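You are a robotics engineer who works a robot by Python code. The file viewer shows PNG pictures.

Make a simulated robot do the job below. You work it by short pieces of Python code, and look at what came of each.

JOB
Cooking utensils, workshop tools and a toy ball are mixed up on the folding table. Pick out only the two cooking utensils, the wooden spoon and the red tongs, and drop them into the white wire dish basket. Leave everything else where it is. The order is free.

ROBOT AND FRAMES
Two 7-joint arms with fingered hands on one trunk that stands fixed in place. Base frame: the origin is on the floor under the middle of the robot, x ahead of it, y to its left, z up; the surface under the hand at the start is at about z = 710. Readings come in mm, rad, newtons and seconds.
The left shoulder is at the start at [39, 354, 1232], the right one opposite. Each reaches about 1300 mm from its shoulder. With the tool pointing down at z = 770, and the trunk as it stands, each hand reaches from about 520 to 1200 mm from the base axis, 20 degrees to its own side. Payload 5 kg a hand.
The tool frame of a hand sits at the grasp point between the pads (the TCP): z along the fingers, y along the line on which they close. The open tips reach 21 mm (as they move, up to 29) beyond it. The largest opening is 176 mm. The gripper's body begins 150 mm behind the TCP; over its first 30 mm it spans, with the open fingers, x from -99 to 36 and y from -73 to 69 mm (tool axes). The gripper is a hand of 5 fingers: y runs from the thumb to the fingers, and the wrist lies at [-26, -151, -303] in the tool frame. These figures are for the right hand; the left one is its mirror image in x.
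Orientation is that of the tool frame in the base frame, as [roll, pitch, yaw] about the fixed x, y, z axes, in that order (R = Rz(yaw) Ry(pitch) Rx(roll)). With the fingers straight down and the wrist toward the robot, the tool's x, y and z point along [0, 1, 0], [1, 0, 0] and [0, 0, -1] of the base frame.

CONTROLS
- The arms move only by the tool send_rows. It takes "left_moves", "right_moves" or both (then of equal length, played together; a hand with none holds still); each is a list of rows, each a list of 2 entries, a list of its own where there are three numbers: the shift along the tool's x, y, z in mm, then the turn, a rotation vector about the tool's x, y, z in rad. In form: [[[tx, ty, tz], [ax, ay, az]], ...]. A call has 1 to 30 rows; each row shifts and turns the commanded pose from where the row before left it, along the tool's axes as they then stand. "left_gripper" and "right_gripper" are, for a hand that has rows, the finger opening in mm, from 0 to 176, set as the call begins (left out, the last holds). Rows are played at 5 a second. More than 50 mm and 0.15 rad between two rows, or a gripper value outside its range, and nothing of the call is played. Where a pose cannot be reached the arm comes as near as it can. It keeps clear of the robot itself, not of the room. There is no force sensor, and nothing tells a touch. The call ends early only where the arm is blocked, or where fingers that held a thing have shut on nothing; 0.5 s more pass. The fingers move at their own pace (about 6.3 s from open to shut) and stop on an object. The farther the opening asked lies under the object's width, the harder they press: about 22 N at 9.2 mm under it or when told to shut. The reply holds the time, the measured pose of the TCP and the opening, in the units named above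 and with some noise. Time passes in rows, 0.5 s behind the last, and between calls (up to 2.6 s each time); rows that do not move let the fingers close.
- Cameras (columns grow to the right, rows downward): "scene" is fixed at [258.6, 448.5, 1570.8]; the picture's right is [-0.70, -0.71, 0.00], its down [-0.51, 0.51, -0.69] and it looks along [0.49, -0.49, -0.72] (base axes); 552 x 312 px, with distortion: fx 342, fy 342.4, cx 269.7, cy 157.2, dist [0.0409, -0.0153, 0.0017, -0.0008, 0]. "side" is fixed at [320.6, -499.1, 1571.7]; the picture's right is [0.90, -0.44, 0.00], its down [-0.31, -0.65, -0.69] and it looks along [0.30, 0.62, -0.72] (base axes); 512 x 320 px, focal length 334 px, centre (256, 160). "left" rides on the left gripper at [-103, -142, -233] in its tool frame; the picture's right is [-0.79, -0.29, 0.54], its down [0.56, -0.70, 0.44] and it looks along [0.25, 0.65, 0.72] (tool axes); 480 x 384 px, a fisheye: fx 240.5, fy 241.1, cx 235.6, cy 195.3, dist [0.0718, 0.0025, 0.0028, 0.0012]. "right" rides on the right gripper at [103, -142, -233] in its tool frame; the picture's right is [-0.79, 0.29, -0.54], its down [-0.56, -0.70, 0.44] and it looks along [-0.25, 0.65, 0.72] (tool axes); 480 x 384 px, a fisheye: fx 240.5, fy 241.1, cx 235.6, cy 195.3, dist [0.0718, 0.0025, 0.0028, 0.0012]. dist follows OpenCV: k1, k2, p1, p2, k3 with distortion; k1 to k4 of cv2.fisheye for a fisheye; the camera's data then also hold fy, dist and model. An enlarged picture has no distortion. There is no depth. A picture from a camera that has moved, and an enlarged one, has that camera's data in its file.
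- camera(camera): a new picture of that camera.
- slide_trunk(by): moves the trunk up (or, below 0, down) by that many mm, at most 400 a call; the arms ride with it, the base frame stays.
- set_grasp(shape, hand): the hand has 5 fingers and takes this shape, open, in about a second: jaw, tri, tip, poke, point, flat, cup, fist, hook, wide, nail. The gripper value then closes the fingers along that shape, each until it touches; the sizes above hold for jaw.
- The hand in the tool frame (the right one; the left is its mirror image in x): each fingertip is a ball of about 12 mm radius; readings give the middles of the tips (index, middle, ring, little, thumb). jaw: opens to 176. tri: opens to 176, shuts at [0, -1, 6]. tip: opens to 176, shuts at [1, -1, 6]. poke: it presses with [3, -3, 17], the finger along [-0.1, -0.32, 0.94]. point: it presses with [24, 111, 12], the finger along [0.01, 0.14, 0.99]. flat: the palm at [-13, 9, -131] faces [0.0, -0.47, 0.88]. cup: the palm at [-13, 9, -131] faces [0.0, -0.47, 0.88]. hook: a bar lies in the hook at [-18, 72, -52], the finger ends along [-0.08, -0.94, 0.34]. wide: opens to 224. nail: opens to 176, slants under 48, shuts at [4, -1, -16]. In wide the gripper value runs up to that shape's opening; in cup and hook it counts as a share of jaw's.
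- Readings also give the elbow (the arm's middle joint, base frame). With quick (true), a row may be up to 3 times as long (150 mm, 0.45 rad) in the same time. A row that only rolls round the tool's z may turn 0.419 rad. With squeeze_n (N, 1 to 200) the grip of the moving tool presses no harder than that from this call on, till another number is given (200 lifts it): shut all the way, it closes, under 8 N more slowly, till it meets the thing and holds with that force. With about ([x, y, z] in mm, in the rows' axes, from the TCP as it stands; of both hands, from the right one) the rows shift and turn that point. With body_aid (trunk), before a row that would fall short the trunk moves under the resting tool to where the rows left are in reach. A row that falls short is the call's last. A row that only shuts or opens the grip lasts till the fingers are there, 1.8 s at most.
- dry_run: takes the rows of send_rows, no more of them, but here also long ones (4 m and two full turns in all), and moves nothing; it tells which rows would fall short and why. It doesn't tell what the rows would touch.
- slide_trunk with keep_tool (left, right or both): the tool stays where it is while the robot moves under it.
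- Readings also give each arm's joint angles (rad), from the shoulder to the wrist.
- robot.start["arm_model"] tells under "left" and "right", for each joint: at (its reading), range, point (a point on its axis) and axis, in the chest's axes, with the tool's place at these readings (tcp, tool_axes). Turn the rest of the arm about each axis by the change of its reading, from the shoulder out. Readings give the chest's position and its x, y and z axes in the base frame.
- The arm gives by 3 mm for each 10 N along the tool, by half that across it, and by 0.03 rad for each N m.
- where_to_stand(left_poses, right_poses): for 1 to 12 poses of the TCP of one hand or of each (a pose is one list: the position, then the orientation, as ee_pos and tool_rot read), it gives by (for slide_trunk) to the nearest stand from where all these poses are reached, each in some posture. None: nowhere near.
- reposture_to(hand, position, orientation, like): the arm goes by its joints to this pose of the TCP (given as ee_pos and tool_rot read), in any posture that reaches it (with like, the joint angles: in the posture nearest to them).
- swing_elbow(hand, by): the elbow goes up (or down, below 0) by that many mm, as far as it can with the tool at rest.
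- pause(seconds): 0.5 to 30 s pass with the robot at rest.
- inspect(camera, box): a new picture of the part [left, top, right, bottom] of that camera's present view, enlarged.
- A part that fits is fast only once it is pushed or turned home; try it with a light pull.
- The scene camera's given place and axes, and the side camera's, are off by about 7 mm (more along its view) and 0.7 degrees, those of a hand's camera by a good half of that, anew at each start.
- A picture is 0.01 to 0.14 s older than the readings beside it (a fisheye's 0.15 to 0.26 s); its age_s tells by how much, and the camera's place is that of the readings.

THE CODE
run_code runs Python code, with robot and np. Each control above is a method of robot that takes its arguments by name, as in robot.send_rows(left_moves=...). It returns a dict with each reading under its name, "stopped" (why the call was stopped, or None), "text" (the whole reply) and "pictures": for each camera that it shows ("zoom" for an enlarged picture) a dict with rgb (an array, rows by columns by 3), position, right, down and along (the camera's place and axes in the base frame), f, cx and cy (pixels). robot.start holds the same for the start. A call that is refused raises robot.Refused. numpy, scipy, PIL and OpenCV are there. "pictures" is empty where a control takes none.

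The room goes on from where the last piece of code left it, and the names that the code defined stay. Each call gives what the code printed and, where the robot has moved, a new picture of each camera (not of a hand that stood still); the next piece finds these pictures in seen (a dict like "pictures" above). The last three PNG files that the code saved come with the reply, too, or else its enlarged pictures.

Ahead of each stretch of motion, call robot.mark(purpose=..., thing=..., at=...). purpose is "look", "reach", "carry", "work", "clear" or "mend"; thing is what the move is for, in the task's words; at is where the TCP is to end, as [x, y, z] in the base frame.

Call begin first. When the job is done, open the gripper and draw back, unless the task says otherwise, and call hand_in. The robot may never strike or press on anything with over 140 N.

Request:
begin()

```text
The code runs in /workdir/runs/start0.
time_s: 0.0
left_ee_pos: [838.8, 330.1, 1086.2]
left_tool_rot: [3.141, -0.002, 1.572]
left_grip_width: 175.5
left_shape: jaw
left_fingertips: [[-11.1, 101.1, 6.6], [18.5, 100.8, 7.4], [47.7, 101.2, -0.5], [75.1, 98.4, -32.4], [-0.5, -100.4, 3.5]]
left_joint angles: [1.164, 0.487, -0.468, 1.812, 0.654, -1.946, 0.565]
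left_elbow: [450.7, 574.0, 1056.6]
right_ee_pos: [750.5, -328.9, 1068.8]
right_tool_rot: [-3.141, 0.001, 1.569]
right_grip_width: 175.5
right_shape: jaw
right_fingertips: [[11.0, 100.4, 6.0], [-18.9, 99.4, 6.8], [-47.7, 101.6, -0.2], [-74.8, 98.5, -31.7], [0.0, -100.2, 4.8]]
right_joint angles: [1.218, 0.74, -0.679, 2.058, 0.913, -1.869, 0.86]
right_elbow: [399.5, -674.7, 1100.8]
trunk travel left (down, up): [-391.0, 410.0]
chest position: [36.4, 0.6, 1233.7]
chest axes: [[0.996, -0.0003, -0.0894], [0.0003, 1.0, 0.0], [0.0894, 0.0, 0.996]]
at 0 s; pictures: scene, right, left, side
```

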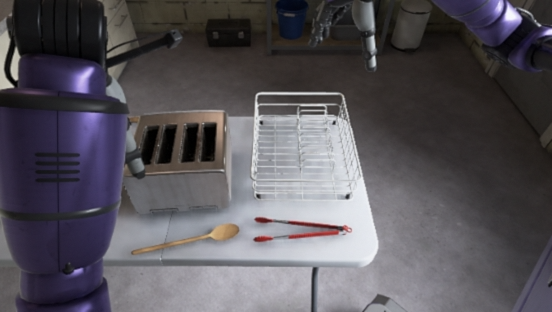

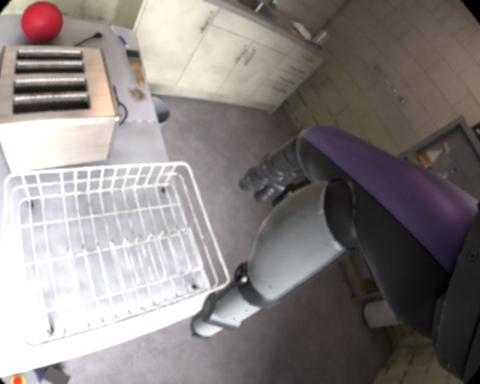

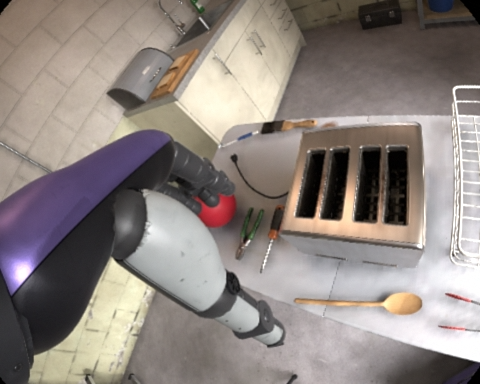

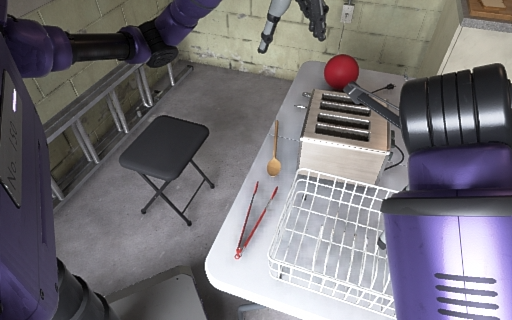

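```python
import numpy as np, cv2
from PIL import Image
S=robot.start
print(S.keys())
for k,v in S['pictures'].items():
    print(k,{a:(b if a!='rgb' else b.shape) for a,b in v.items()})
print(S['arm_model'])
z1=robot.inspect(camera='scene',box=[120,190,260,270])
z2=robot.inspect(camera='scene',box=[240,190,380,270])
z3=robot.inspect(camera='side',box=[170,110,370,270])
for z in (z1,z2,z3):
    print(z['text'])
    print({a:(b if a!='rgb' else b.shape) for a,b in z['pictures']['zoom'].items()})
```

```text
dict_keys(['stopped', 'text', 'time_s', 'left_ee_pos', 'left_tool_rot', 'left_grip_width', 'left_shape', 'left_fingertips', 'left_joint angles', 'left_elbow', 'right_ee_pos', 'right_tool_rot', 'right_grip_width', 'right_shape', 'right_fingertips', 'right_joint angles', 'right_elbow', 'trunk travel left (down, up)', 'chest position', 'chest axes', 'pictures', 'arm_model'])
scene {'position': array([ 258.6,  448.5, 1570.8]), 'right': array([-0.7049, -0.7093,  0.    ]), 'down': array([-0.513 ,  0.5098, -0.6906]), 'along': array([ 0.4899, -0.4868, -0.7232]), 'f': 342.0, 'cx': 269.7, 'cy': 157.2, 'fy': 342.4, 'dist': array([ 0.0409, -0.0153,  0.0017, -0.0008,  0.    ]), 'model': 'radial', 'age_s': 0.03, 'rgb': (312, 552, 3)}
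right {'position': array([ 606.9, -225.1, 1300.6]), 'right': array([ 0.2869, -0.7903,  0.5414]), 'down': array([-0.703 , -0.5577, -0.4415]), 'along': array([ 0.6508, -0.2539, -0.7156]), 'f': 240.5, 'cx': 235.6, 'cy': 195.3, 'fy': 241.1, 'dist': array([0.0718, 0.0025, 0.0028, 0.0012]), 'model': 'fisheye', 'age_s': 0.177, 'rgb': (384, 480, 3)}
left {'position': array([ 697.4,  226.5, 1318.2]), 'right': array([-0.2855, -0.791 , -0.5411]), 'down': array([-0.7036,  0.5564, -0.4421]), 'along': array([ 0.6508,  0.2545, -0.7154]), 'f': 240.5, 'cx': 235.6, 'cy': 195.3, 'fy': 241.1, 'dist': array([0.0718, 0.0025, 0.0028, 0.0012]), 'model': 'fisheye', 'age_s': 0.249, 'rgb': (384, 480, 3)}
side {'position': array([ 320.6, -499.1, 1571.7]), 'right': array([ 0.8993, -0.4374,  0.    ]), 'down': array([-0.3146, -0.6469, -0.6947]), 'along': array([ 0.3038,  0.6247, -0.7193]), 'f': 334.5, 'cx': 256.0, 'cy': 160.0, 'age_s': 0.027, 'rgb': (320, 512, 3)}
{'left': {'at': [1.16396, 0.48677, -0.46845, 1.81095, 0.65467, -1.94552, 0.56461], 'range': [[-1.15192, 2.96706], [-0.40143, 2.56563], [-2.56563, 2.56563], [0.03491, 2.51327], [-2.86234, 2.86234], [-2.00713, 2.00713], [-3.00197, 3.00197]], 'point': [[2.1, 268.3, -0.7], [2.1, 354.1, -0.7], [124.4, 424.2, -51.3], [429.5, 573.0, -142.0], [511.5, 512.6, -29.2], [613.9, 356.3, 222.4], [651.3, 356.4, 182.1]], 'axis': [[0.0, -1.0, 0.0], [0.3823, 0.0, 0.9241], [-0.8167, -0.4678, 0.3378], [0.2132, -0.7886, -0.5768], [-0.3266, 0.4989, -0.8028], [-0.3916, -0.8445, -0.3654], [-0.6809, -0.0011, 0.7324]], 'slides': [False, False, False, False, False, False, False], 'tcp': [795.0, 330.5, -63.2], 'tool_axes': [[-0.0004, 1.0, 0.0012], [0.9947, 0.0002, 0.103], [0.103, 0.0012, -0.9947]]}, 'right': {'at': [1.21841, 0.74089, -0.67946, 2.05722, 0.91263, -1.86942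, 0.86062], 'range': [[-1.15192, 2.96706], [-0.40143, 2.56563], [-2.56563, 2.56563], [0.03491, 2.51327], [-2.86234, 2.86234], [-2.00713, 2.00713], [-3.00197, 3.00197]], 'point': [[2.1, -268.4, -0.7], [2.1, -354.2, -0.7], [106.4, -455.2, -37.3], [373.8, -674.0, -101.0], [445.5, -581.0, -4.6], [525.8, -353.8, 195.6], [563.3, -353.8, 155.4]], 'axis': [[0.0, -1.0, 0.0], [-0.3315, 0.0, -0.9434], [0.6962, -0.6749, -0.2447], [-0.287, -0.5741, 0.7669], [0.2563, 0.7253, 0.6389], [0.5547, -0.6517, 0.5173], [0.6812, -0.0014, -0.7321]], 'slides': [False, False, False, False, False, False, False], 'tcp': [707.1, -328.0, -89.8], 'tool_axes': [[0.0007, 1.0, -0.0013], [0.9946, -0.0005, 0.1034], [0.1034, -0.0014, -0.9946]]}}
3.95 times; it has an f, cx and cy of its own
{'position': array([ 258.6,  448.5, 1570.8]), 'right': array([-0.7049, -0.7093,  0.    ]), 'down': array([-0.513 ,  0.5098, -0.6906]), 'along': array([ 0.4899, -0.4868, -0.7232]), 'f': 1351.0, 'cx': 588.0, 'cy': -128.0, 'age_s': 0.03, 'rgb': (315, 552, 3)}
3.96 times; it has an f, cx and cy of its own
{'position': array([ 258.6,  448.5, 1570.8]), 'right': array([-0.7049, -0.7093,  0.    ]), 'down': array([-0.513 ,  0.5098, -0.6906]), 'along': array([ 0.4899, -0.4868, -0.7232]), 'f': 1353.1, 'cx': 117.1, 'cy': -128.8, 'age_s': 0.03, 'rgb': (315, 552, 3)}
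2.00 times; it has an f, cx and cy of its own
{'position': array([ 320.6, -499.1, 1571.7]), 'right': array([ 0.8993, -0.4374,  0.    ]), 'down': array([-0.3146, -0.6469, -0.6947]), 'along': array([ 0.3038,  0.6247, -0.7193]), 'f': 669.0, 'cx': 228.0, 'cy': 100.0, 'age_s': 0.027, 'rgb': (320, 512, 3)}
at 0 s; pictures: 002_zoom.png, 003_zoom.png, 004_zoom.png
```

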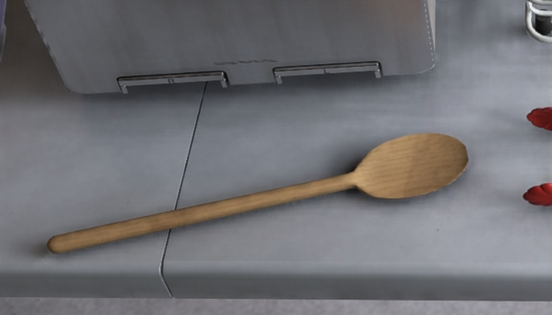

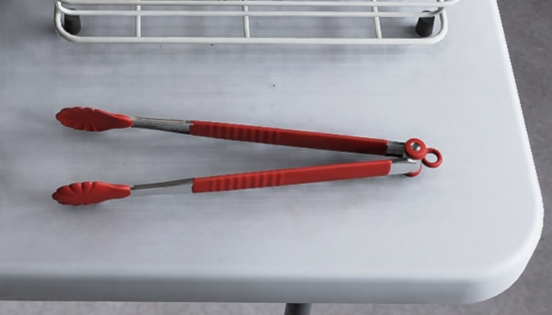

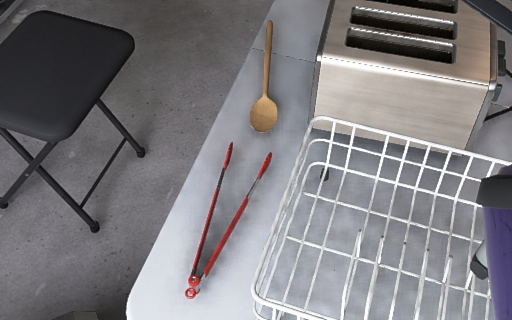

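```python
def ray(p,u,v):
    f=p['f']; fy=p.get('fy',f)
    K=np.array([[f,0,p['cx']],[0,fy,p['cy']],[0,0,1.]])
    pt=np.array([[[u,v]]],float)
    if p.get('model')=='fisheye':
        x,y=cv2.fisheye.undistortPoints(pt,K,np.array(p['dist'],float)).ravel()
    elif p.get('model')=='radial':
        x,y=cv2.undistortPoints(pt,K,np.array(p['dist'],float)).ravel()
    else:
        x,y=(u-p['cx'])/f,(v-p['cy'])/fy
    d=np.array(p['right'])*x+np.array(p['down'])*y+np.array(p['along'])
    return np.array(p['position'],float),d/np.linalg.norm(d)
def onz(p,u,v,z):
    o,d=ray(p,u,v); return o+d*(z-o[2])/d[2]
def tri(*obs):
    A=np.zeros((3,3));b=np.zeros(3)
    rs=[ray(*o) for o in obs]
    for o,d in rs:
        M=np.eye(3)-np.outer(d,d);A+=M;b+=M@o
    x=np.linalg.solve(A,b)
    return x.round(1),[round(float(np.linalg.norm(np.cross(x-o,d))),1) for o,d in rs]
def proj(p,X):
    X=np.atleast_2d(np.array(X,float))-p['position']
    c=np.stack([X@p['right'],X@p['down'],X@p['along']],1)
    f=p['f']; fy=p.get('fy',f)
    K=np.array([[f,0,p['cx']],[0,fy,p['cy']],[0,0,1.]])
    if p.get('model')=='fisheye':
        return cv2.fisheye.projectPoints(c[None],np.zeros(3),np.zeros(3),K,np.array(p['dist'],float))[0].reshape(-1,2)
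    D=np.array(p['dist'],float) if p.get('model')=='radial' else np.zeros(5)
    return cv2.projectPoints(c,np.zeros(3),np.zeros(3),K,D)[0].reshape(-1,2)
Z=lambda r:r['pictures']['zoom']
def zoom(cam,box,name=None,s=2):
    p=Z(robot.inspect(camera=cam,box=box))
    if name:
        q=dict(p); im=Image.fromarray(p['rgb']); im=im.resize((im.width*s,im.height*s),Image.LANCZOS); im.save(name)
        q['f']=p['f']*s; q['cx']=(p['cx']+.5)*s-.5; q['cy']=(p['cy']+.5)*s-.5; q['rgb']=np.array(im)
        return q
    return p
sp_side=zoom('side',[220,115,330,183],'a.png')
tg_side=zoom('side',[185,175,329,265],'b.png')
bk_scene=zoom('scene',[200,80,420,205],'c.png')
```

```text
at 0 s; pictures: a.png, b.png, c.png
```

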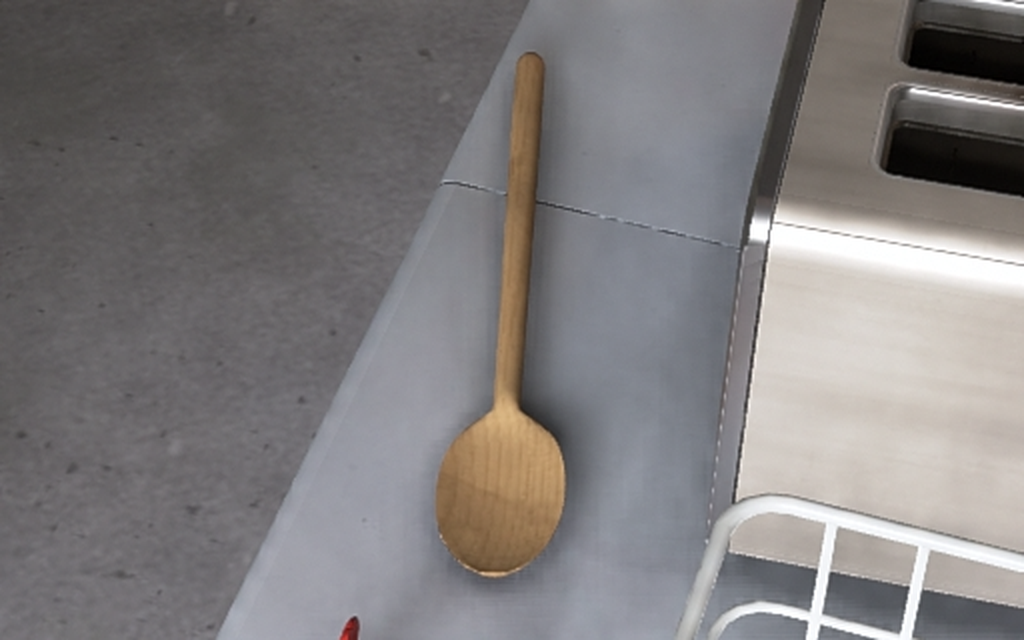

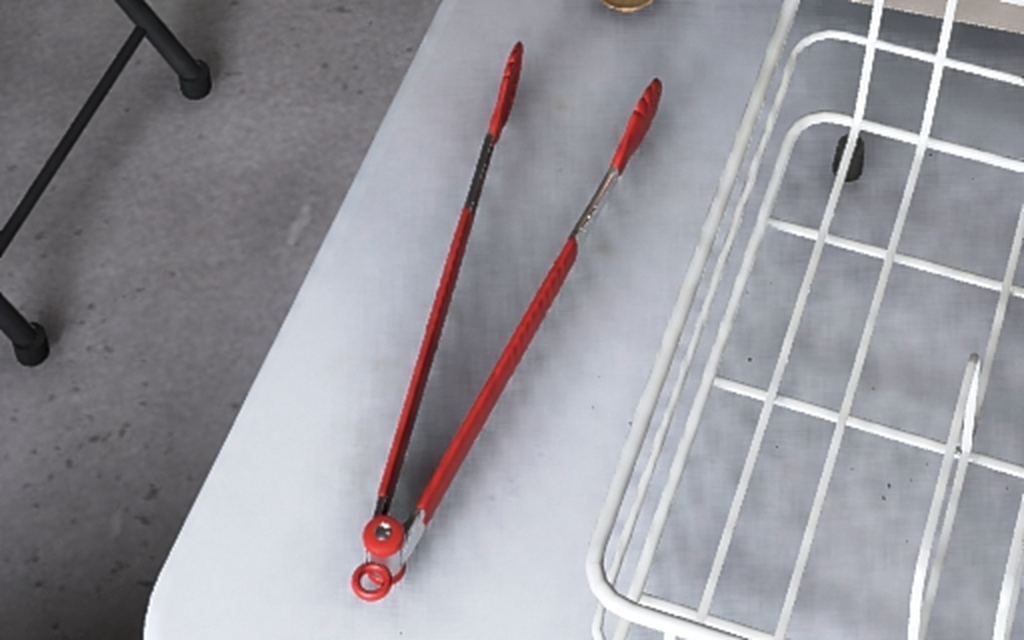

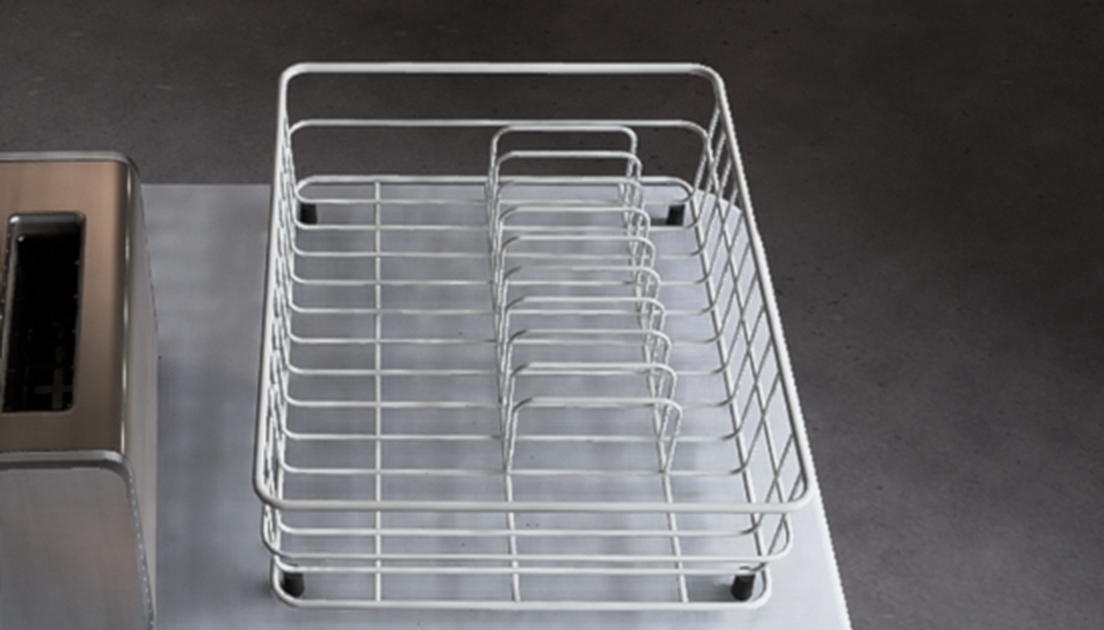

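```python
A=Z(z1);B=Z(z2);C=Z(z3)
print('spoon handle end',tri((A,47,245),(sp_side,531,53)))
print('spoon neck',tri((A,356,180),(sp_side,507,405)))
print('spoon tip',tri((A,468,156),(sp_side,494,576)))
print('seam edge',tri((A,161,264),(sp_side,455,182)))
print('tong pivot top',tri((B,415,147),(tg_side,383,533)))
print('tong ring',tri((B,431,157),(tg_side,371,581)))
print('tong tip far',tri((B,55,117),(tg_side,657,80)))
print('tong tip near',tri((B,52,196),(tg_side,519,43)))
print('foot near-left',tri((bk_scene,294,594),(tg_side,848,175)))
print('foot near-left',tri((B,72,32),(tg_side,848,175)))
bk_side=zoom('side',[240,160,420,320],'a.png')
bk_r=zoom('right',[0,140,250,360],'b.png')
sp_l=zoom('left',[280,240,480,384],'c.png')
```

```text
spoon handle end (array([843.4, 391.4, 728.7]), [3.1, 3.1])
spoon neck (array([734.5, 210.6, 729.8]), [3.6, 3.6])
spoon tip (array([693.2, 140.4, 726.4]), [2.0, 2.0])
seam edge (array([782.1, 342.6, 718.7]), [2.8, 2.8])
tong pivot top (array([478.6, -66.9, 744.7]), [0.1, 0.1])
tong ring (array([468.9, -76.6, 731.4]), [0.2, 0.2])
tong tip far (array([683.3,  91.7, 734. ]), [1.5, 1.5])
tong tip near (array([636.4, 138. , 735.5]), [1.2, 1.2])
foot near-left (array([742.2,  19.5, 713.9]), [2.2, 2.2])
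foot near-left (array([742.5,  19.7, 713.8]), [2.0, 2.0])
at 0 s; pictures: a.png, b.png, c.png
```

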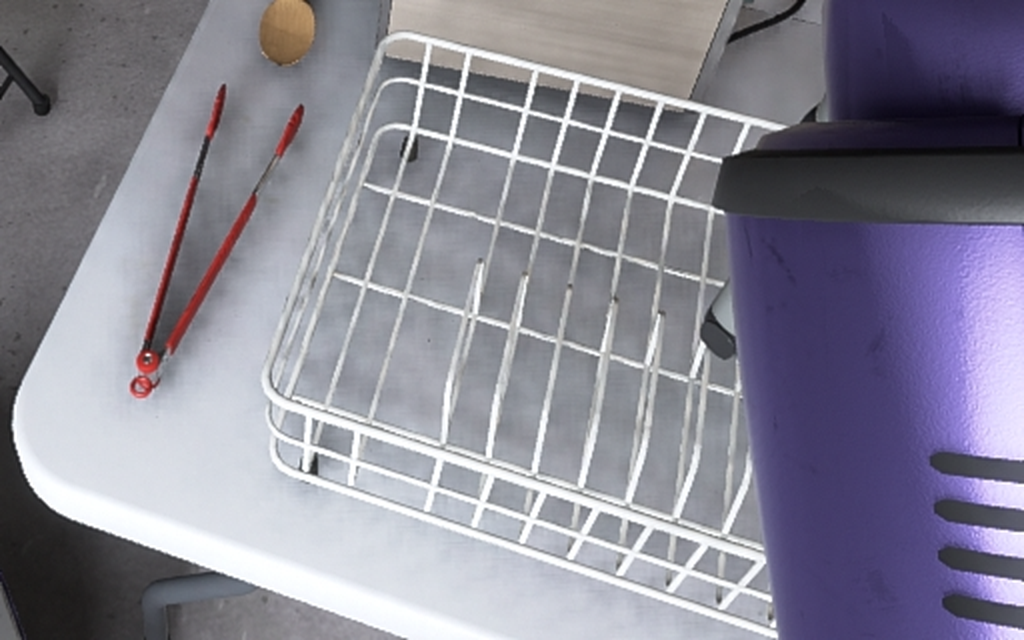

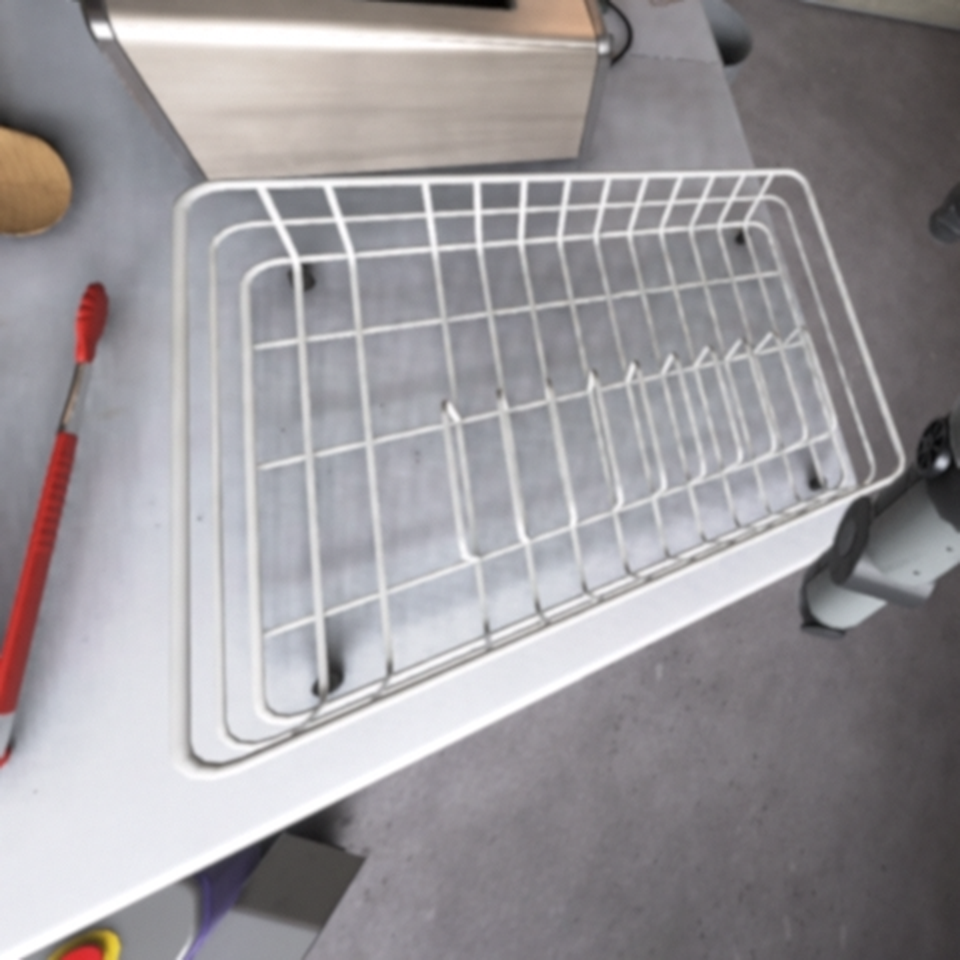

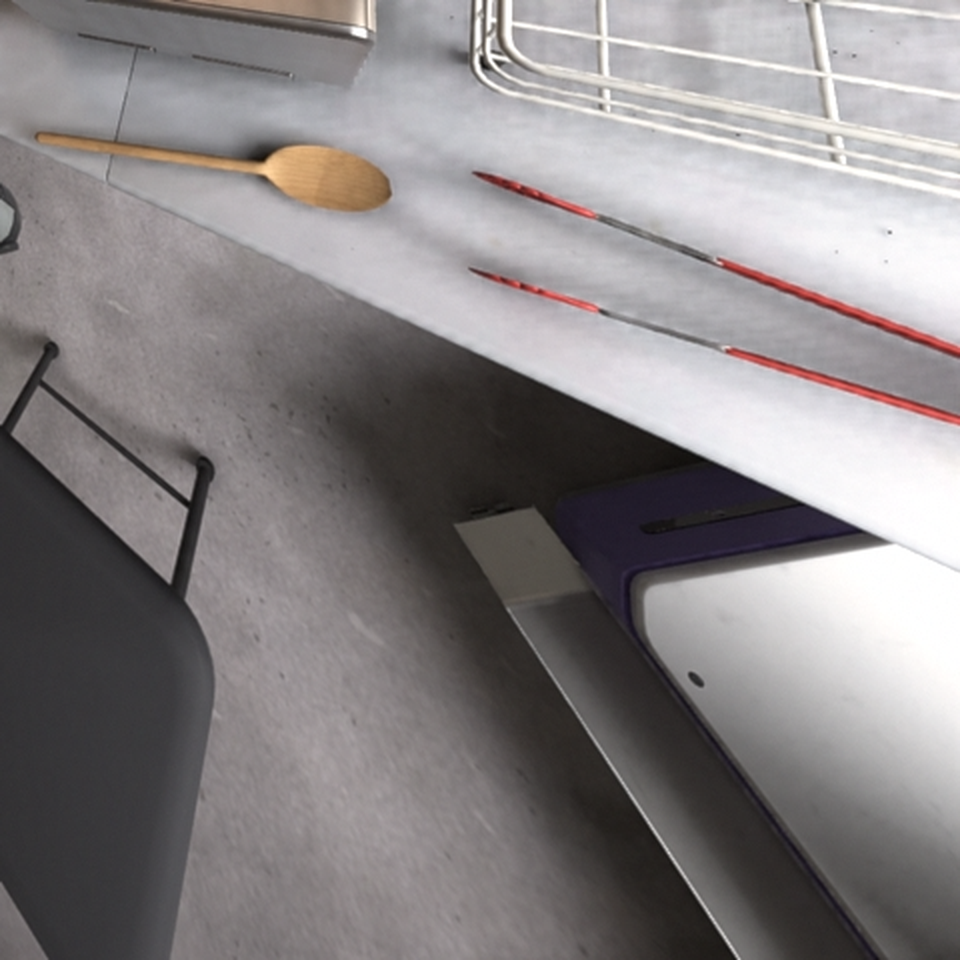

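```python
sp_l2=zoom('left',[285,250,435,350],'a.png')
tg_sc=zoom('scene',[248,200,360,263],'b.png')
ts_l=zoom('left',[200,90,480,300],'c.png')
```

```text
at 0 s; pictures: a.png, b.png, c.png
```

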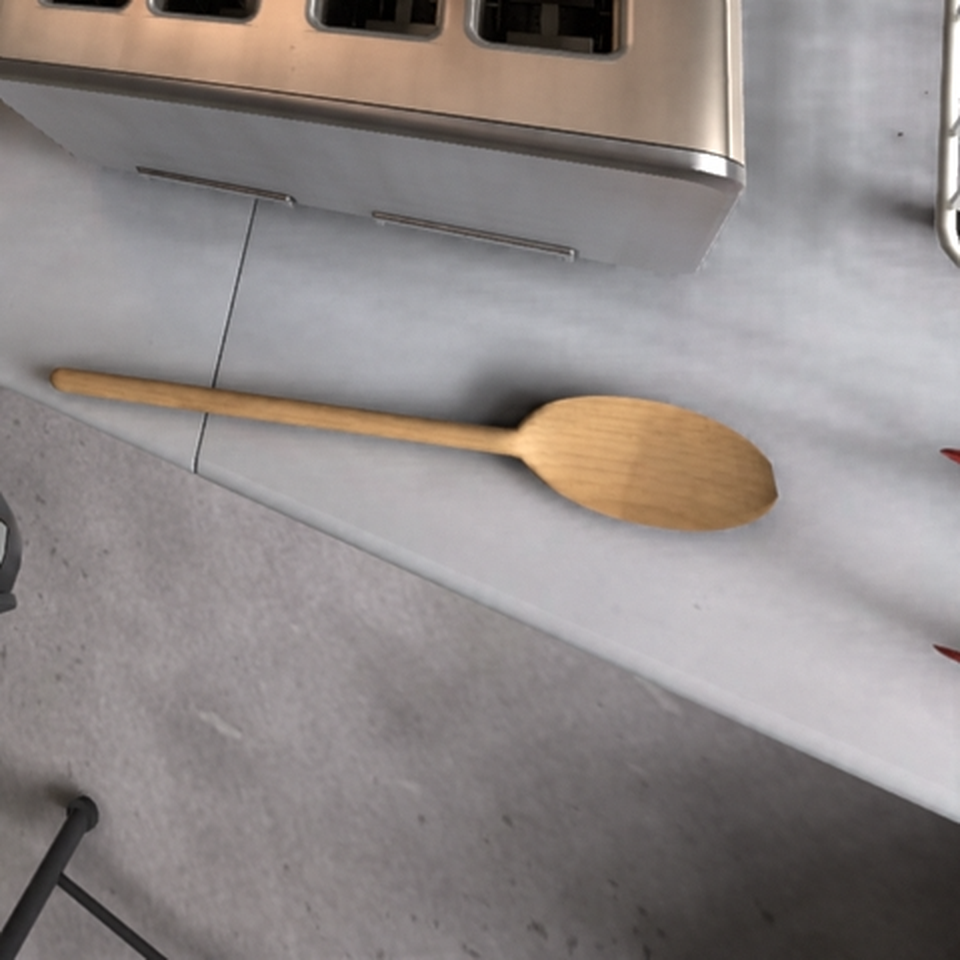

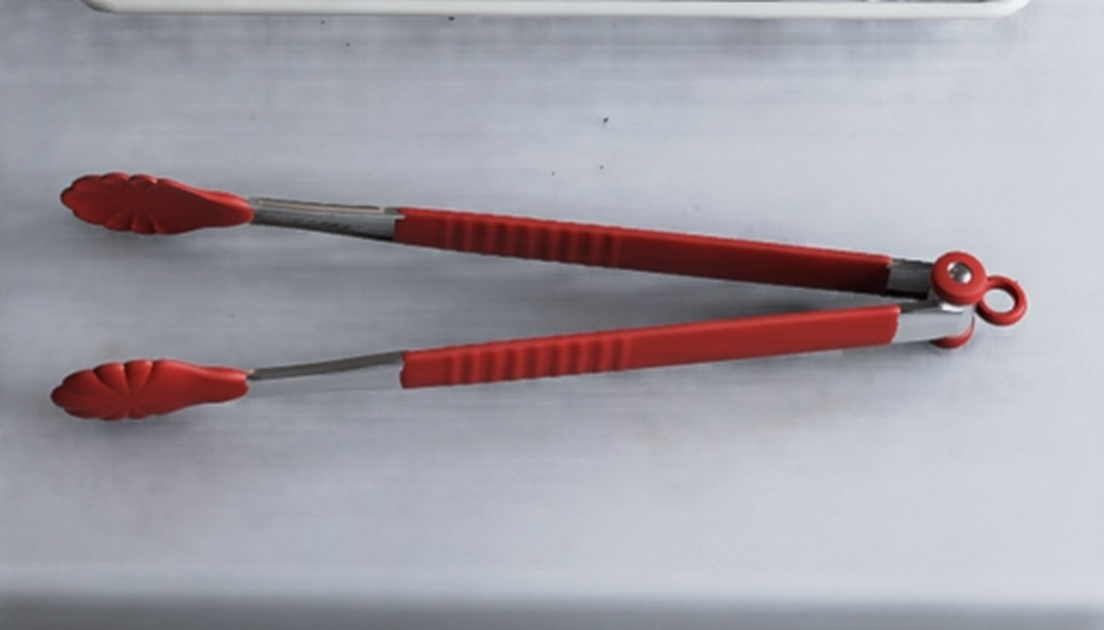

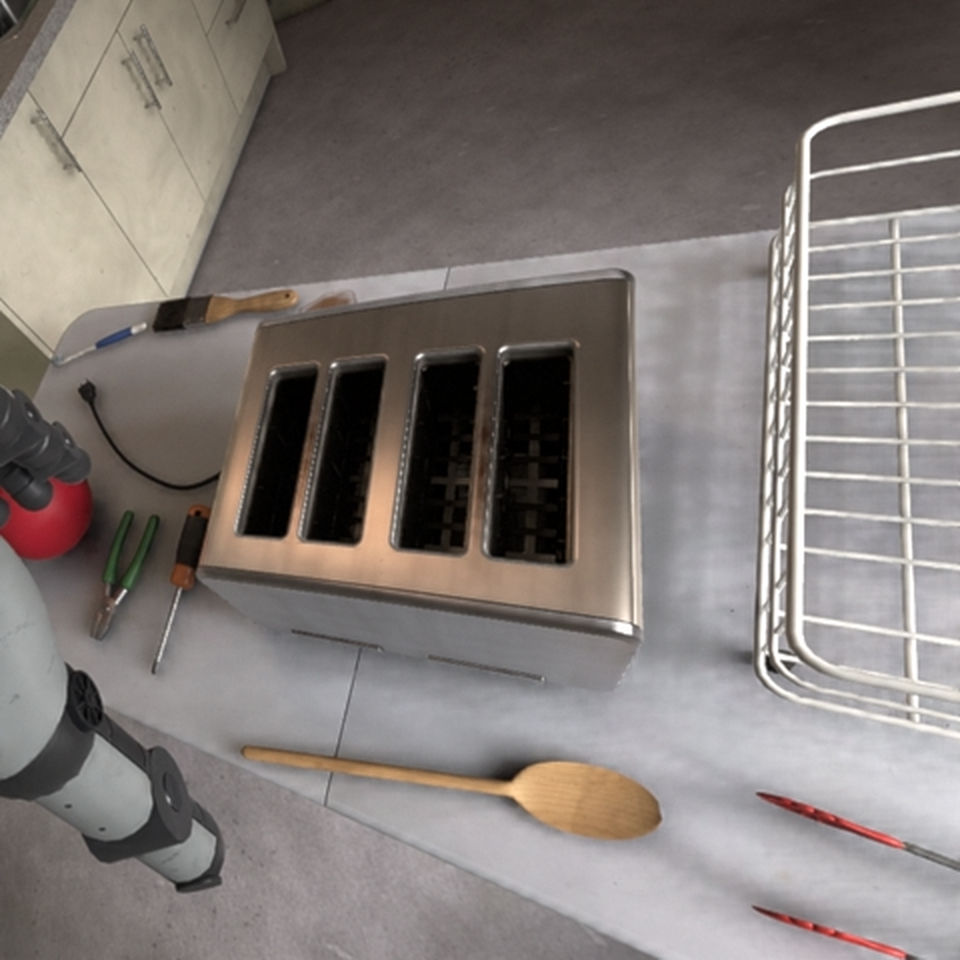

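```python
from scipy.optimize import least_squares
from scipy.spatial.transform import Rotation as Rot
obs={
'sp_end':[('scene',A,47,245),('side',sp_side,531,53),('left',sp_l2,51,379)],
'sp_neck':[('scene',A,356,180),('side',sp_side,507,407),('left',sp_l2,518,442)],
'sp_tip':[('scene',A,468,156),('side',sp_side,494,575),('left',sp_l2,777,484)],
'tg_tipfar':[('scene',tg_sc,61,197),('side',tg_side,657,80),('left',sp_l,472,173),('right',bk_r,97,284)],
'tg_tipnear':[('scene',tg_sc,51,397),('side',tg_side,519,43),('left',sp_l,468,269)],
'tg_slfar':[('scene',tg_sc,397,224),('side',tg_side,574,240),('left',sp_l,720,262),('right',bk_r,66,433)],
'tg_slnear':[('scene',tg_sc,403,369),('side',tg_side,469,209),('left',sp_l,728,349)],
'tg_hdfar':[('scene',tg_sc,253,211),('side',tg_side,617,172),('left',sp_l,597,216),('right',bk_r,85,362)],
'tg_hdnear':[('scene',tg_sc,248,382),('side',tg_side,493,139),('left',sp_l,599,309)],
'tg_piv':[('scene',tg_sc,959,272),('side',tg_side,383,532)],
'tg_ring':[('scene',tg_sc,1001,300),('side',tg_side,371,581)],
'dot1':[('scene',tg_sc,605,121),('side',tg_side,595,409),('left',sp_l,889,232),('right',bk_r,199,518)],
'dot2':[('scene',tg_sc,601,167),('left',sp_l,884,261)],
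'dot3':[('scene',tg_sc,553,173),('left',sp_l,836,251)],
'ft_nl':[('scene',bk_scene,294,591),('side',tg_side,848,171),('right',bk_r,303,281)],
'ft_nr':[('scene',bk_scene,742,593),('side',bk_side,310,469),('right',bk_r,327,682)],
'ft_fl':[('scene',bk_scene,309,220),('right',bk_r,741,240)],
'ft_fr':[('scene',bk_scene,675,221),('right',bk_r,813,484)],
}
cams=['scene','side','left','right']
sig={'scene':(7,.012),'side':(7,.012),'left':(4,.007),'right':(4,.007)}
def ba(obs,ztab=None):
    names=list(obs)
    X0=np.array([tri(*[o[1:] for o in obs[n]])[0] for n in names])
    R={n:[(cams.index(o[0]),)+ray(*o[1:]) for o in obs[n]] for n in names}
    def res(x):
        c=x[:24].reshape(4,6);X=x[24:].reshape(-1,3);r=[]
        Rs=[Rot.from_rotvec(c[i,3:]).as_matrix() for i in range(4)]
        for i,k in enumerate(cams): r+=list(c[i,:3]/sig[k][0]*1.5)+list(c[i,3:]/sig[k][1]*1.5)
        for j,n in enumerate(names):
            for i,o,d in R[n]:
                r+=list(np.cross(X[j]-o-c[i,:3],Rs[i]@d)/(0.4 if n.startswith('dot') else 1.0))
            if ztab and n.startswith('dot'): r.append((X[j,2]-ztab)/5)
        return np.array(r)
    s=least_squares(res,np.r_[np.zeros(24),X0.ravel()],loss='soft_l1',x_scale='jac')
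    return s.x[:24].reshape(4,6),dict(zip(names,s.x[24:].reshape(-1,3))),s
np.set_printoptions(suppress=True,precision=3,linewidth=150)
cc,P,s=ba(obs)
print(cc,s.cost)
for n in P: print(n,P[n].round(1),tri(*[o[1:] for o in obs[n]]))
def fix(cam,p):
    i=cams.index(cam);R=Rot.from_rotvec(cc[i,3:]).as_matrix();q=dict(p)
    q['position']=p['position']+cc[i,:3]
    for k in('right','down','along'):q[k]=R@p[k]
    return q
```

```text
[[-2.734 -0.377  3.742 -0.    -0.     0.004]
 [ 2.533  1.488 -3.371 -0.003 -0.002  0.01 ]
 [ 2.835 -1.911 -1.424 -0.004 -0.005 -0.001]
 [-2.705  1.362  1.337  0.004  0.005 -0.001]] 79.30010043973613
sp_end [839.5 392.8 729.1] (array([838.7, 392.5, 731.7]), [1.4, 6.7, 6.4])
sp_neck [732.8 211.2 729.3] (array([731.8, 212. , 730.7]), [2.0, 5.9, 5.0])
sp_tip [690.6 140.9 727.8] (array([689.3, 142.1, 729.2]), [0.5, 5.7, 6.0])
tg_tipfar [681.1  91.3 735.1] (array([682.2,  91.3, 732.8]), [0.8, 3.2, 7.2, 5.2])
tg_tipnear [634.9 138.3 735.1] (array([633.7, 139.8, 737.2]), [0.9, 4.2, 4.9])
tg_slfar [605.9  27.6 737.8] (array([606.3,  27.8, 735.8]), [1.3, 3.4, 8.5, 6.2])
tg_slnear [572.1  60.9 737.9] (array([570.7,  63. , 739.8]), [1.4, 5.2, 4.9])
tg_hdfar [640.   54.3 735.1] (array([640.8,  54.4, 733. ]), [1.3, 3.6, 8.1, 5.7])
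tg_hdnear [600.2  94.4 733.7] (array([598.8,  96.1, 735.8]), [1.0, 4.7, 5.3])
tg_piv [478.3 -68.5 746.3] (array([478.7, -67. , 745.5]), [0.1, 0.1])
tg_ring [468.3 -78.3 732.4] (array([468.6, -76.7, 731.6]), [0.1, 0.1])
dot1 [592.7 -50.4 722.2] (array([590.4, -48.2, 721.8]), [1.7, 9.0, 3.0, 10.5])
dot2 [583.  -36.9 721.5] (array([579.1, -30.2, 730.1]), [0.6, 0.6])
dot3 [591.8 -25.4 721.4] (array([587.8, -18.8, 730. ]), [0.4, 0.4])
ft_nl [739.9  20.9 719.9] (array([743.7,  19.8, 716.5]), [3.4, 1.0, 2.6])
ft_nr [ 544.4 -173.3  721.7] (array([ 547.2, -174.3,  717. ]), [2.9, 1.8, 2.1])
ft_fl [ 981.3 -223.1  724.2] (array([ 986.6, -227. ,  719.4]), [3.3, 3.3])
ft_fr [ 784.4 -412.9  729.5] (array([ 791. , -420.9,  718.6]), [3.2, 3.2])
at 0 s; pictures: none, as the robot has not moved
```

```python
hl_side=zoom('side',[235,0,355,75],'a.png')
hr_sc=zoom('scene',[280,0,420,80],'b.png')
ts_sc=zoom('scene',[90,95,310,220],'c.png')
for n in obs:
    print(n,[round(float(np.linalg.norm(np.cross(P[n]-ray(fix(o[0],o[1]),*o[2:])[0],ray(fix(o[0],o[1]),*o[2:])[1]))),1) for o in obs[n]])
```

```text
sp_end [0.1, 0.3, 0.4]
sp_neck [1.6, 0.5, 0.6]
sp_tip [0.2, 0.6, 0.9]
tg_tipfar [0.8, 0.4, 0.6, 1.4]
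tg_tipnear [0.8, 0.8, 0.5]
tg_slfar [1.3, 1.2, 2.2, 0.4]
tg_slnear [1.6, 1.2, 1.3]
tg_hdfar [0.8, 1.5, 1.0, 1.2]
tg_hdnear [0.8, 0.5, 0.9]
tg_piv [0.6, 0.6]
tg_ring [0.3, 0.3]
dot1 [0.2, 13.1, 0.4, 0.9]
dot2 [0.3, 0.3]
dot3 [0.0, 0.0]
ft_nl [0.7, 0.9, 1.9]
ft_nr [0.6, 3.1, 1.6]
ft_fl [0.2, 0.2]
ft_fr [0.2, 0.2]
at 0 s; pictures: a.png, b.png, c.png
```

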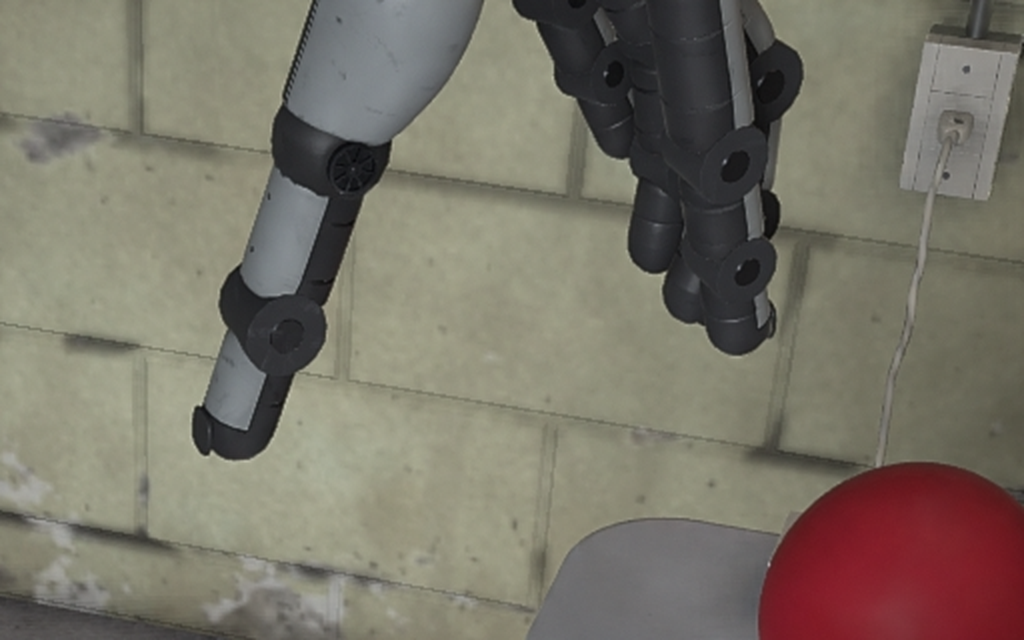

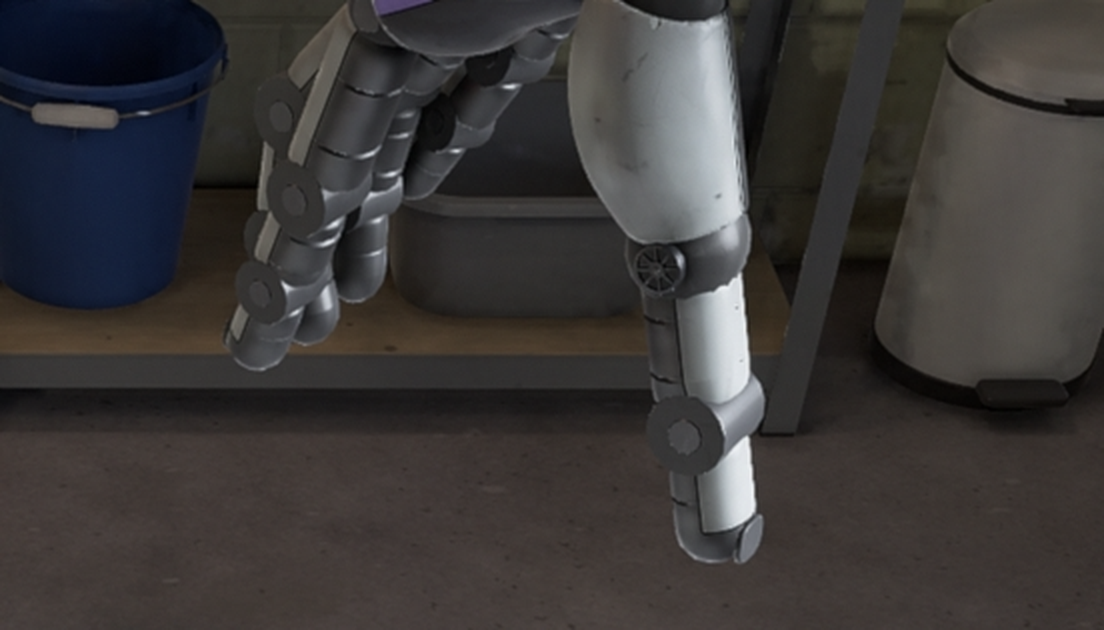

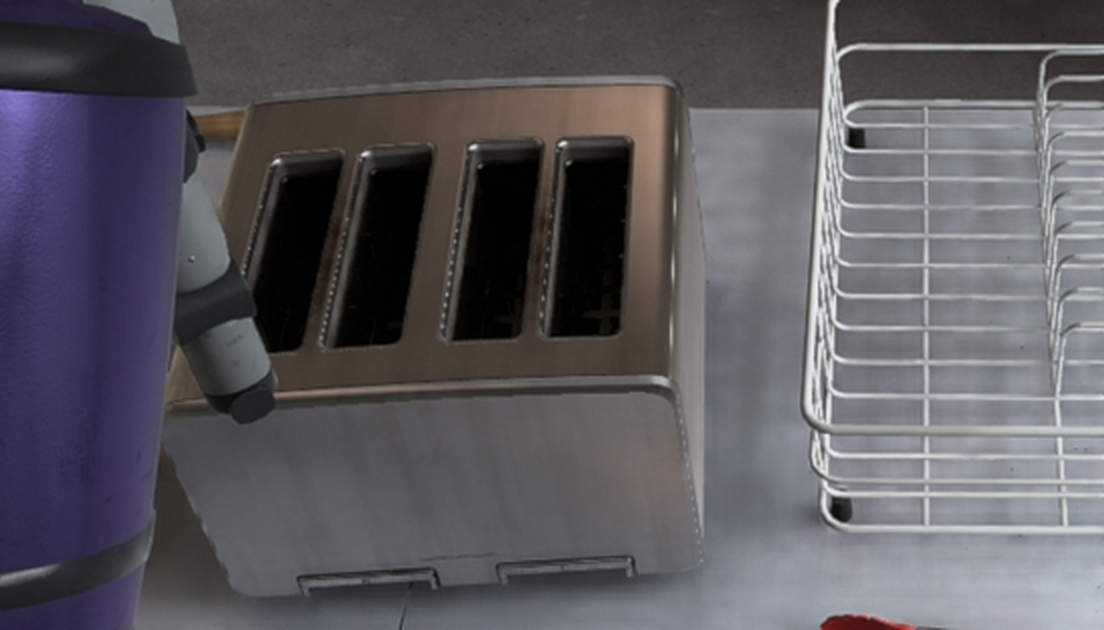

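```python
def RT(r,h): return Rot.from_euler('xyz',r[h+'_tool_rot']).as_matrix(),np.array(r[h+'_ee_pos'],float)
def tips(r,h):
    R,t=RT(r,h); return np.array(r[h+'_fingertips'])@R.T+t
TL=tips(S,'left');TR=tips(S,'right')
print(proj(fix('side',hl_side),TL));print(proj(fix('scene',hr_sc),TR));print(proj(fix('scene',ts_sc),TL[4]))
obs['dot1']=[o for o in obs['dot1'] if o[0]!='side']
for n in('dot1','dot2','dot3'):print(proj(fix('side',tg_side),P[n]))
known=[('side',hl_side,238,428,TL[4]),('side',hl_side,737,325,TL[0]),('side',hl_side,690,297,TL[1]),('side',hl_side,654,247,TL[2]),
('scene',hr_sc,713,527,TR[4]),('scene',hr_sc,257,342,TR[0]),('scene',hr_sc,309,319,TR[1]),('scene',hr_sc,358,277,TR[2]),('scene',ts_sc,242,383,TL[4])]
obs['ts_slot4_nr']=[('scene',ts_sc,621,336),('left',ts_l,574,564)]
obs['ts_slot4_fr']=[('scene',ts_sc,632,138),('left',ts_l,578,342)]
obs['ts_slot2_nl']=[('scene',ts_sc,320,348),('left',ts_l,299,541)]
obs['ts_tray_r']=[('scene',ts_sc,632,558),('left',sp_l2,576,253)]
obs['ts_tray_l']=[('scene',ts_sc,299,578),('left',sp_l2,138,170)]
def ba(obs,known):
    names=list(obs)
    X0=np.array([tri(*[o[1:] for o in obs[n]])[0] for n in names])
    R={n:[(cams.index(o[0]),)+ray(*o[1:]) for o in obs[n]] for n in names}
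    Kn=[(cams.index(o[0]),)+ray(*o[1:4])+(o[4],) for o in known]
    def res(x):
        c=x[:24].reshape(4,6);X=x[24:].reshape(-1,3);r=[]
        Rs=[Rot.from_rotvec(c[i,3:]).as_matrix() for i in range(4)]
        for i,k in enumerate(cams): r+=list(c[i,:3]/sig[k][0]*1.5)+list(c[i,3:]/sig[k][1]*1.5)
        for j,n in enumerate(names):
            for i,o,d in R[n]:
                r+=list(np.cross(X[j]-o-c[i,:3],Rs[i]@d)/(0.5 if n.startswith('dot') else 1.0))
        for i,o,d,Xk in Kn: r+=list(np.cross(Xk-o-c[i,:3],Rs[i]@d)/1.5)
        return np.array(r)
    s=least_squares(res,np.r_[np.zeros(24),X0.ravel()],loss='soft_l1',x_scale='jac')
    return s.x[:24].reshape(4,6),dict(zip(names,s.x[24:].reshape(-1,3))),s
cc,P,s=ba(obs,known)
print(cc,s.cost)
sd=np.sqrt(np.diag(np.linalg.inv(s.jac.T@s.jac)))[24:].reshape(-1,3)
for n,e in zip(P,sd): print(n,P[n].round(1),e.round(1))
```

```text
[[741.844 324.4  ]
 [697.133 292.918]
 [658.971 240.269]
 [624.286 129.075]
 [236.591 417.764]]
[[254.991 341.576]
 [307.22  317.57 ]
 [352.158 273.569]
 [412.261 175.636]
 [716.204 531.003]]
[[224.571 395.912]]
[[626.421 416.018]]
[[590.426 399.748]]
[[596.675 370.232]]
[[-9.735  6.977  6.882  0.    -0.004  0.005]
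 [-0.427  0.379 -0.181 -0.     0.001  0.005]
 [ 3.417  1.181 -0.035 -0.    -0.006  0.   ]
 [-3.147  1.227  1.999  0.004  0.003  0.   ]] 23.3286603314774
sp_end [842.7 400.1 723.9] [2.5 2.3 3.4]
sp_neck [734.3 216.4 724.8] [2.  1.5 3.2]
sp_tip [691.3 145.5 723.4] [1.9 1.4 3.1]
tg_tipfar [681.9  95.4 730.5] [1.9 1.4 3.1]
tg_tipnear [635.2 143.  731.1] [1.8 1.4 3.1]
tg_slfar [605.8  31.  733.3] [1.8 1.6 3.2]
tg_slnear [571.6  65.1 734. ] [1.8 1.7 3.3]
tg_hdfar [640.3  57.9 730.5] [1.8 1.4 3. ]
tg_hdnear [599.9  98.7 729.8] [1.8 1.5 3.1]
tg_piv [476.1 -65.  743.3] [1.9 1.9 3.3]
tg_ring [466.  -74.8 729.3] [1.9 1.9 3.3]
dot1 [593.3 -48.8 715.4] [1.7 1.5 3. ]
dot2 [583.3 -34.8 715.5] [1.7 1.7 3.3]
dot3 [592.1 -23.1 715.5] [1.7 1.6 3.3]
ft_nl [741.1  24.2 715. ] [2.1 1.5 3.2]
ft_nr [ 543.8 -171.6  717.3] [1.8 1.9 3.3]
ft_fl [ 985.7 -222.5  720.2] [3.9 2.5 4.3]
ft_fr [ 786.9 -414.4  724.9] [3.4 4.1 5.2]
ts_slot4_nr [810.9 115.6 894.9] [2.7 1.9 3.9]
ts_slot4_fr [932.   12.2 899.6] [4.1 3.  4.9]
ts_slot2_nl [910.6 239.4 902.6] [3.5 1.6 4. ]
ts_tray_r [786.1 149.6 748.3] [2.4 1.7 4.1]
ts_tray_l [910.6 296.5 749.2] [3.3 1.9 4.5]
at 0 s; pictures: none, as the robot has not moved
```

```python
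F=lambda c,p:fix(c,p)
def T(*o): return tri(*[(fix(a[0],a[1]),a[2],a[3]) for a in o])
U=np.array([.7071,.7071,0]);V=np.array([.7071,-.7071,0])
uv=lambda X:np.array([X@U,X@V,X[2]]).round(1)
pts={
'rim_nl':T(('scene',bk_scene,264,496),('side',bk_side,389,41),('right',bk_r,190,194),('left',ts_l,806,658)),
'rim_nr':T(('scene',bk_scene,804,499),('side',bk_side,271,395),('right',bk_r,191,765)),
'rim_fl':T(('scene',bk_scene,289,73),('right',bk_r,797,176),('left',ts_l,810,131)),
'rim_fr':T(('scene',bk_scene,714,73),('right',bk_r,900,471)),
'hoop1_l':T(('scene',bk_scene,517,404),('side',bk_side,481,262),('right',bk_r,447,404)),
'hoop1_r':T(('scene',bk_scene,677,404),('right',bk_r,467,556)),
'floor_x1':T(('scene',bk_scene,378,471),('side',bk_side,498,221),('right',bk_r,447,321)),
'floor_x2':T(('scene',bk_scene,507,472),('side',bk_side,474,316),('right',bk_r,461,421)),
}
for k,v in pts.items(): print(k,v,uv(v[0]))
for n in P: print(n,uv(P[n]))
# toaster front top edge
for (u,v) in [(200,580),(400,605),(635,640)]: print('toaster',onz(fix('left',ts_l),u,v,892).round(0))
# tongs sleeves
for (u,v) in [(400,210),(640,232),(890,258),(403,353),(640,330),(898,308)]: print('sleeve top',onz(fix('scene',tg_sc),u,v,741).round(1))
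# hand joints (left), assumed on index plane x=-11
R,t=RT(S,'left')
def onx(p,u,v,x,R,t):
    o,d=ray(p,u,v);o=R.T@(o-t);d=R.T@d;return (o+d*(x-o[0])/d[0]).round(0)
for uvv in [(748,271),(735,165)]: print('idx',onx(fix('side',hl_side),*uvv,-23,R,t))
print('mid',onx(fix('side',hl_side),771,83,6,R,t))
for uvv in [(287,336),(352,168)]: print('thumb',onx(fix('side',hl_side),*uvv,-13,R,t))
```

```text
rim_nl (array([728.9,  51.2, 834.2]), [3.8, 3.9, 1.2, 1.2]) [551.6 479.2 834.2]
rim_nr (array([ 516.6, -162.5,  834.5]), [1.8, 3.6, 3.9]) [250.4 480.2 834.5]
rim_fl (array([1013.8, -232. ,  836.1]), [0.6, 1.8, 1.4]) [552.8 880.9 836.1]
rim_fr (array([ 794.8, -445.1,  840.8]), [0.1, 0.1]) [247.3 876.7 840.8]
hoop1_l (array([ 695.4, -127.4,  804.2]), [2.3, 1.3, 1.1]) [401.6 581.8 804.2]
hoop1_r (array([ 626.3, -196.7,  806. ]), [1.6, 1.6]) [303.8 581.9 806. ]
floor_x1 (array([759.6, -70.7, 735.8]), [1.5, 1.2, 1.4]) [487.1 587.1 735.8]
floor_x2 (array([ 700.7, -129.7,  734.7]), [1.7, 2.1, 0.7]) [403.8 587.2 734.7]
sp_end [878.8 312.9 723.9]
sp_neck [672.2 366.2 724.8]
sp_tip [591.8 385.9 723.4]
tg_tipfar [549.6 414.7 730.5]
tg_tipnear [550.2 348.  731.1]
tg_slfar [450.2 406.4 733.3]
tg_slnear [450.3 358.1 734. ]
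tg_hdfar [493.7 411.8 730.5]
tg_hdnear [494.  354.5 729.8]
tg_piv [290.7 382.6 743.3]
tg_ring [276.6 382.3 729.3]
dot1 [385.  454.  715.4]
dot2 [387.8 437.  715.5]
dot3 [402.3 435.  715.5]
ft_nl [541.2 506.9 715. ]
ft_nr [263.2 505.9 717.3]
ft_fl [539.6 854.3 720.2]
ft_fr [263.4 849.4 724.9]
ts_slot4_nr [655.1 491.7 894.9]
ts_slot4_fr [667.6 650.4 899.6]
ts_slot2_nl [813.2 474.6 902.6]
ts_tray_r [661.7 450.  748.3]
ts_tray_l [853.5 434.2 749.2]
toaster [932. 323. 892.]
toaster [838. 208. 892.]
toaster [763. 121. 892.]
sleeve top [604.7  32.3 741. ]
sleeve top [550.7 -11.7 741. ]
sleeve top [494.5 -56.2 741. ]
sleeve top [571.6  66.2 741. ]
sleeve top [529.6  13.1 741. ]
sleeve top [482.7 -44.5 741. ]
idx [-23.  93. -22.]
idx [-23.  81. -62.]
mid [  6. 113. -74.]
thumb [-13. -87. -32.]
thumb [-13. -65. -85.]
at 0 s; pictures: none, as the robot has not moved
```

```python
from scipy.spatial.transform import Slerp
from scipy.interpolate import PchipInterpolator
def Rh(head,tilt=0,roll=0):
    # head: direction of tool y in base (deg); tilt>0: fingers point toward +y of the tool
    return Rot.from_euler('z',head,degrees=True).as_matrix()@np.array([[0,1,0],[1,0,0],[0,0,-1.]])@Rot.from_euler('xy',[-tilt,roll],degrees=True).as_matrix()
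W=lambda u,v,z:u*U+v*V+np.array([0,0,z])
def rows_from(R,t,poses):
    out=[]
    for R2,t2 in poses:
        out.append([(R.T@(np.array(t2)-t)).tolist(),Rot.from_matrix(R.T@R2).as_rotvec().tolist()]);R,t=R2,np.array(t2,float)
    return out
cmd={h:RT(S,h) for h in('left','right')}
pr=[(Rh(-45),W(410,375,900)),(Rh(-45),W(410,382,745)),(Rh(-45),W(410,382,900)),(Rh(45),W(485,680,900)),(Rh(45),W(485,680,795)),(Rh(45),W(485,680,930)),(Rh(10),[620,-560,1030])]
print(robot.dry_run(right_moves=rows_from(*cmd['right'],pr))['text'])
pl=[(Rh(-30.5),[750,258,920]),(Rh(-30.5),[757,255,712]),(Rh(-30.5),[750,258,950]),(Rh(45,-12),W(445,690,920)),(Rh(45,-12),W(445,690,790))]
rr=rows_from(*cmd['right'],[(Rh(10),[620,-560,1030])]*len(pl))
print(robot.dry_run(left_moves=rows_from(*cmd['left'],pl),right_moves=rr)['text'])
```

```text
every row is in reach
right fingertips at the last pose, as now bent (base frame): [[713.0, -531.0, 1025.0], [719.0, -561.0, 1024.0], [725.0, -589.0, 1031.0], [726.0, -616.0, 1063.0], [517.0, -577.0, 1027.0]]
every row is in reach
left fingertips at the last pose, as now bent (base frame): [[877.0, -112.0, 764.0], [855.0, -91.0, 763.0], [837.0, -69.0, 770.0], [820.0, -47.0, 802.0], [730.0, -243.0, 808.0]]
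right fingertips at the last pose, as now bent (base frame): [[714.0, -531.0, 1025.0], [719.0, -561.0, 1024.0], [725.0, -589.0, 1031.0], [727.0, -616.0, 1063.0], [518.0, -577.0, 1027.0]]
at 0 s; pictures: scene, side
```

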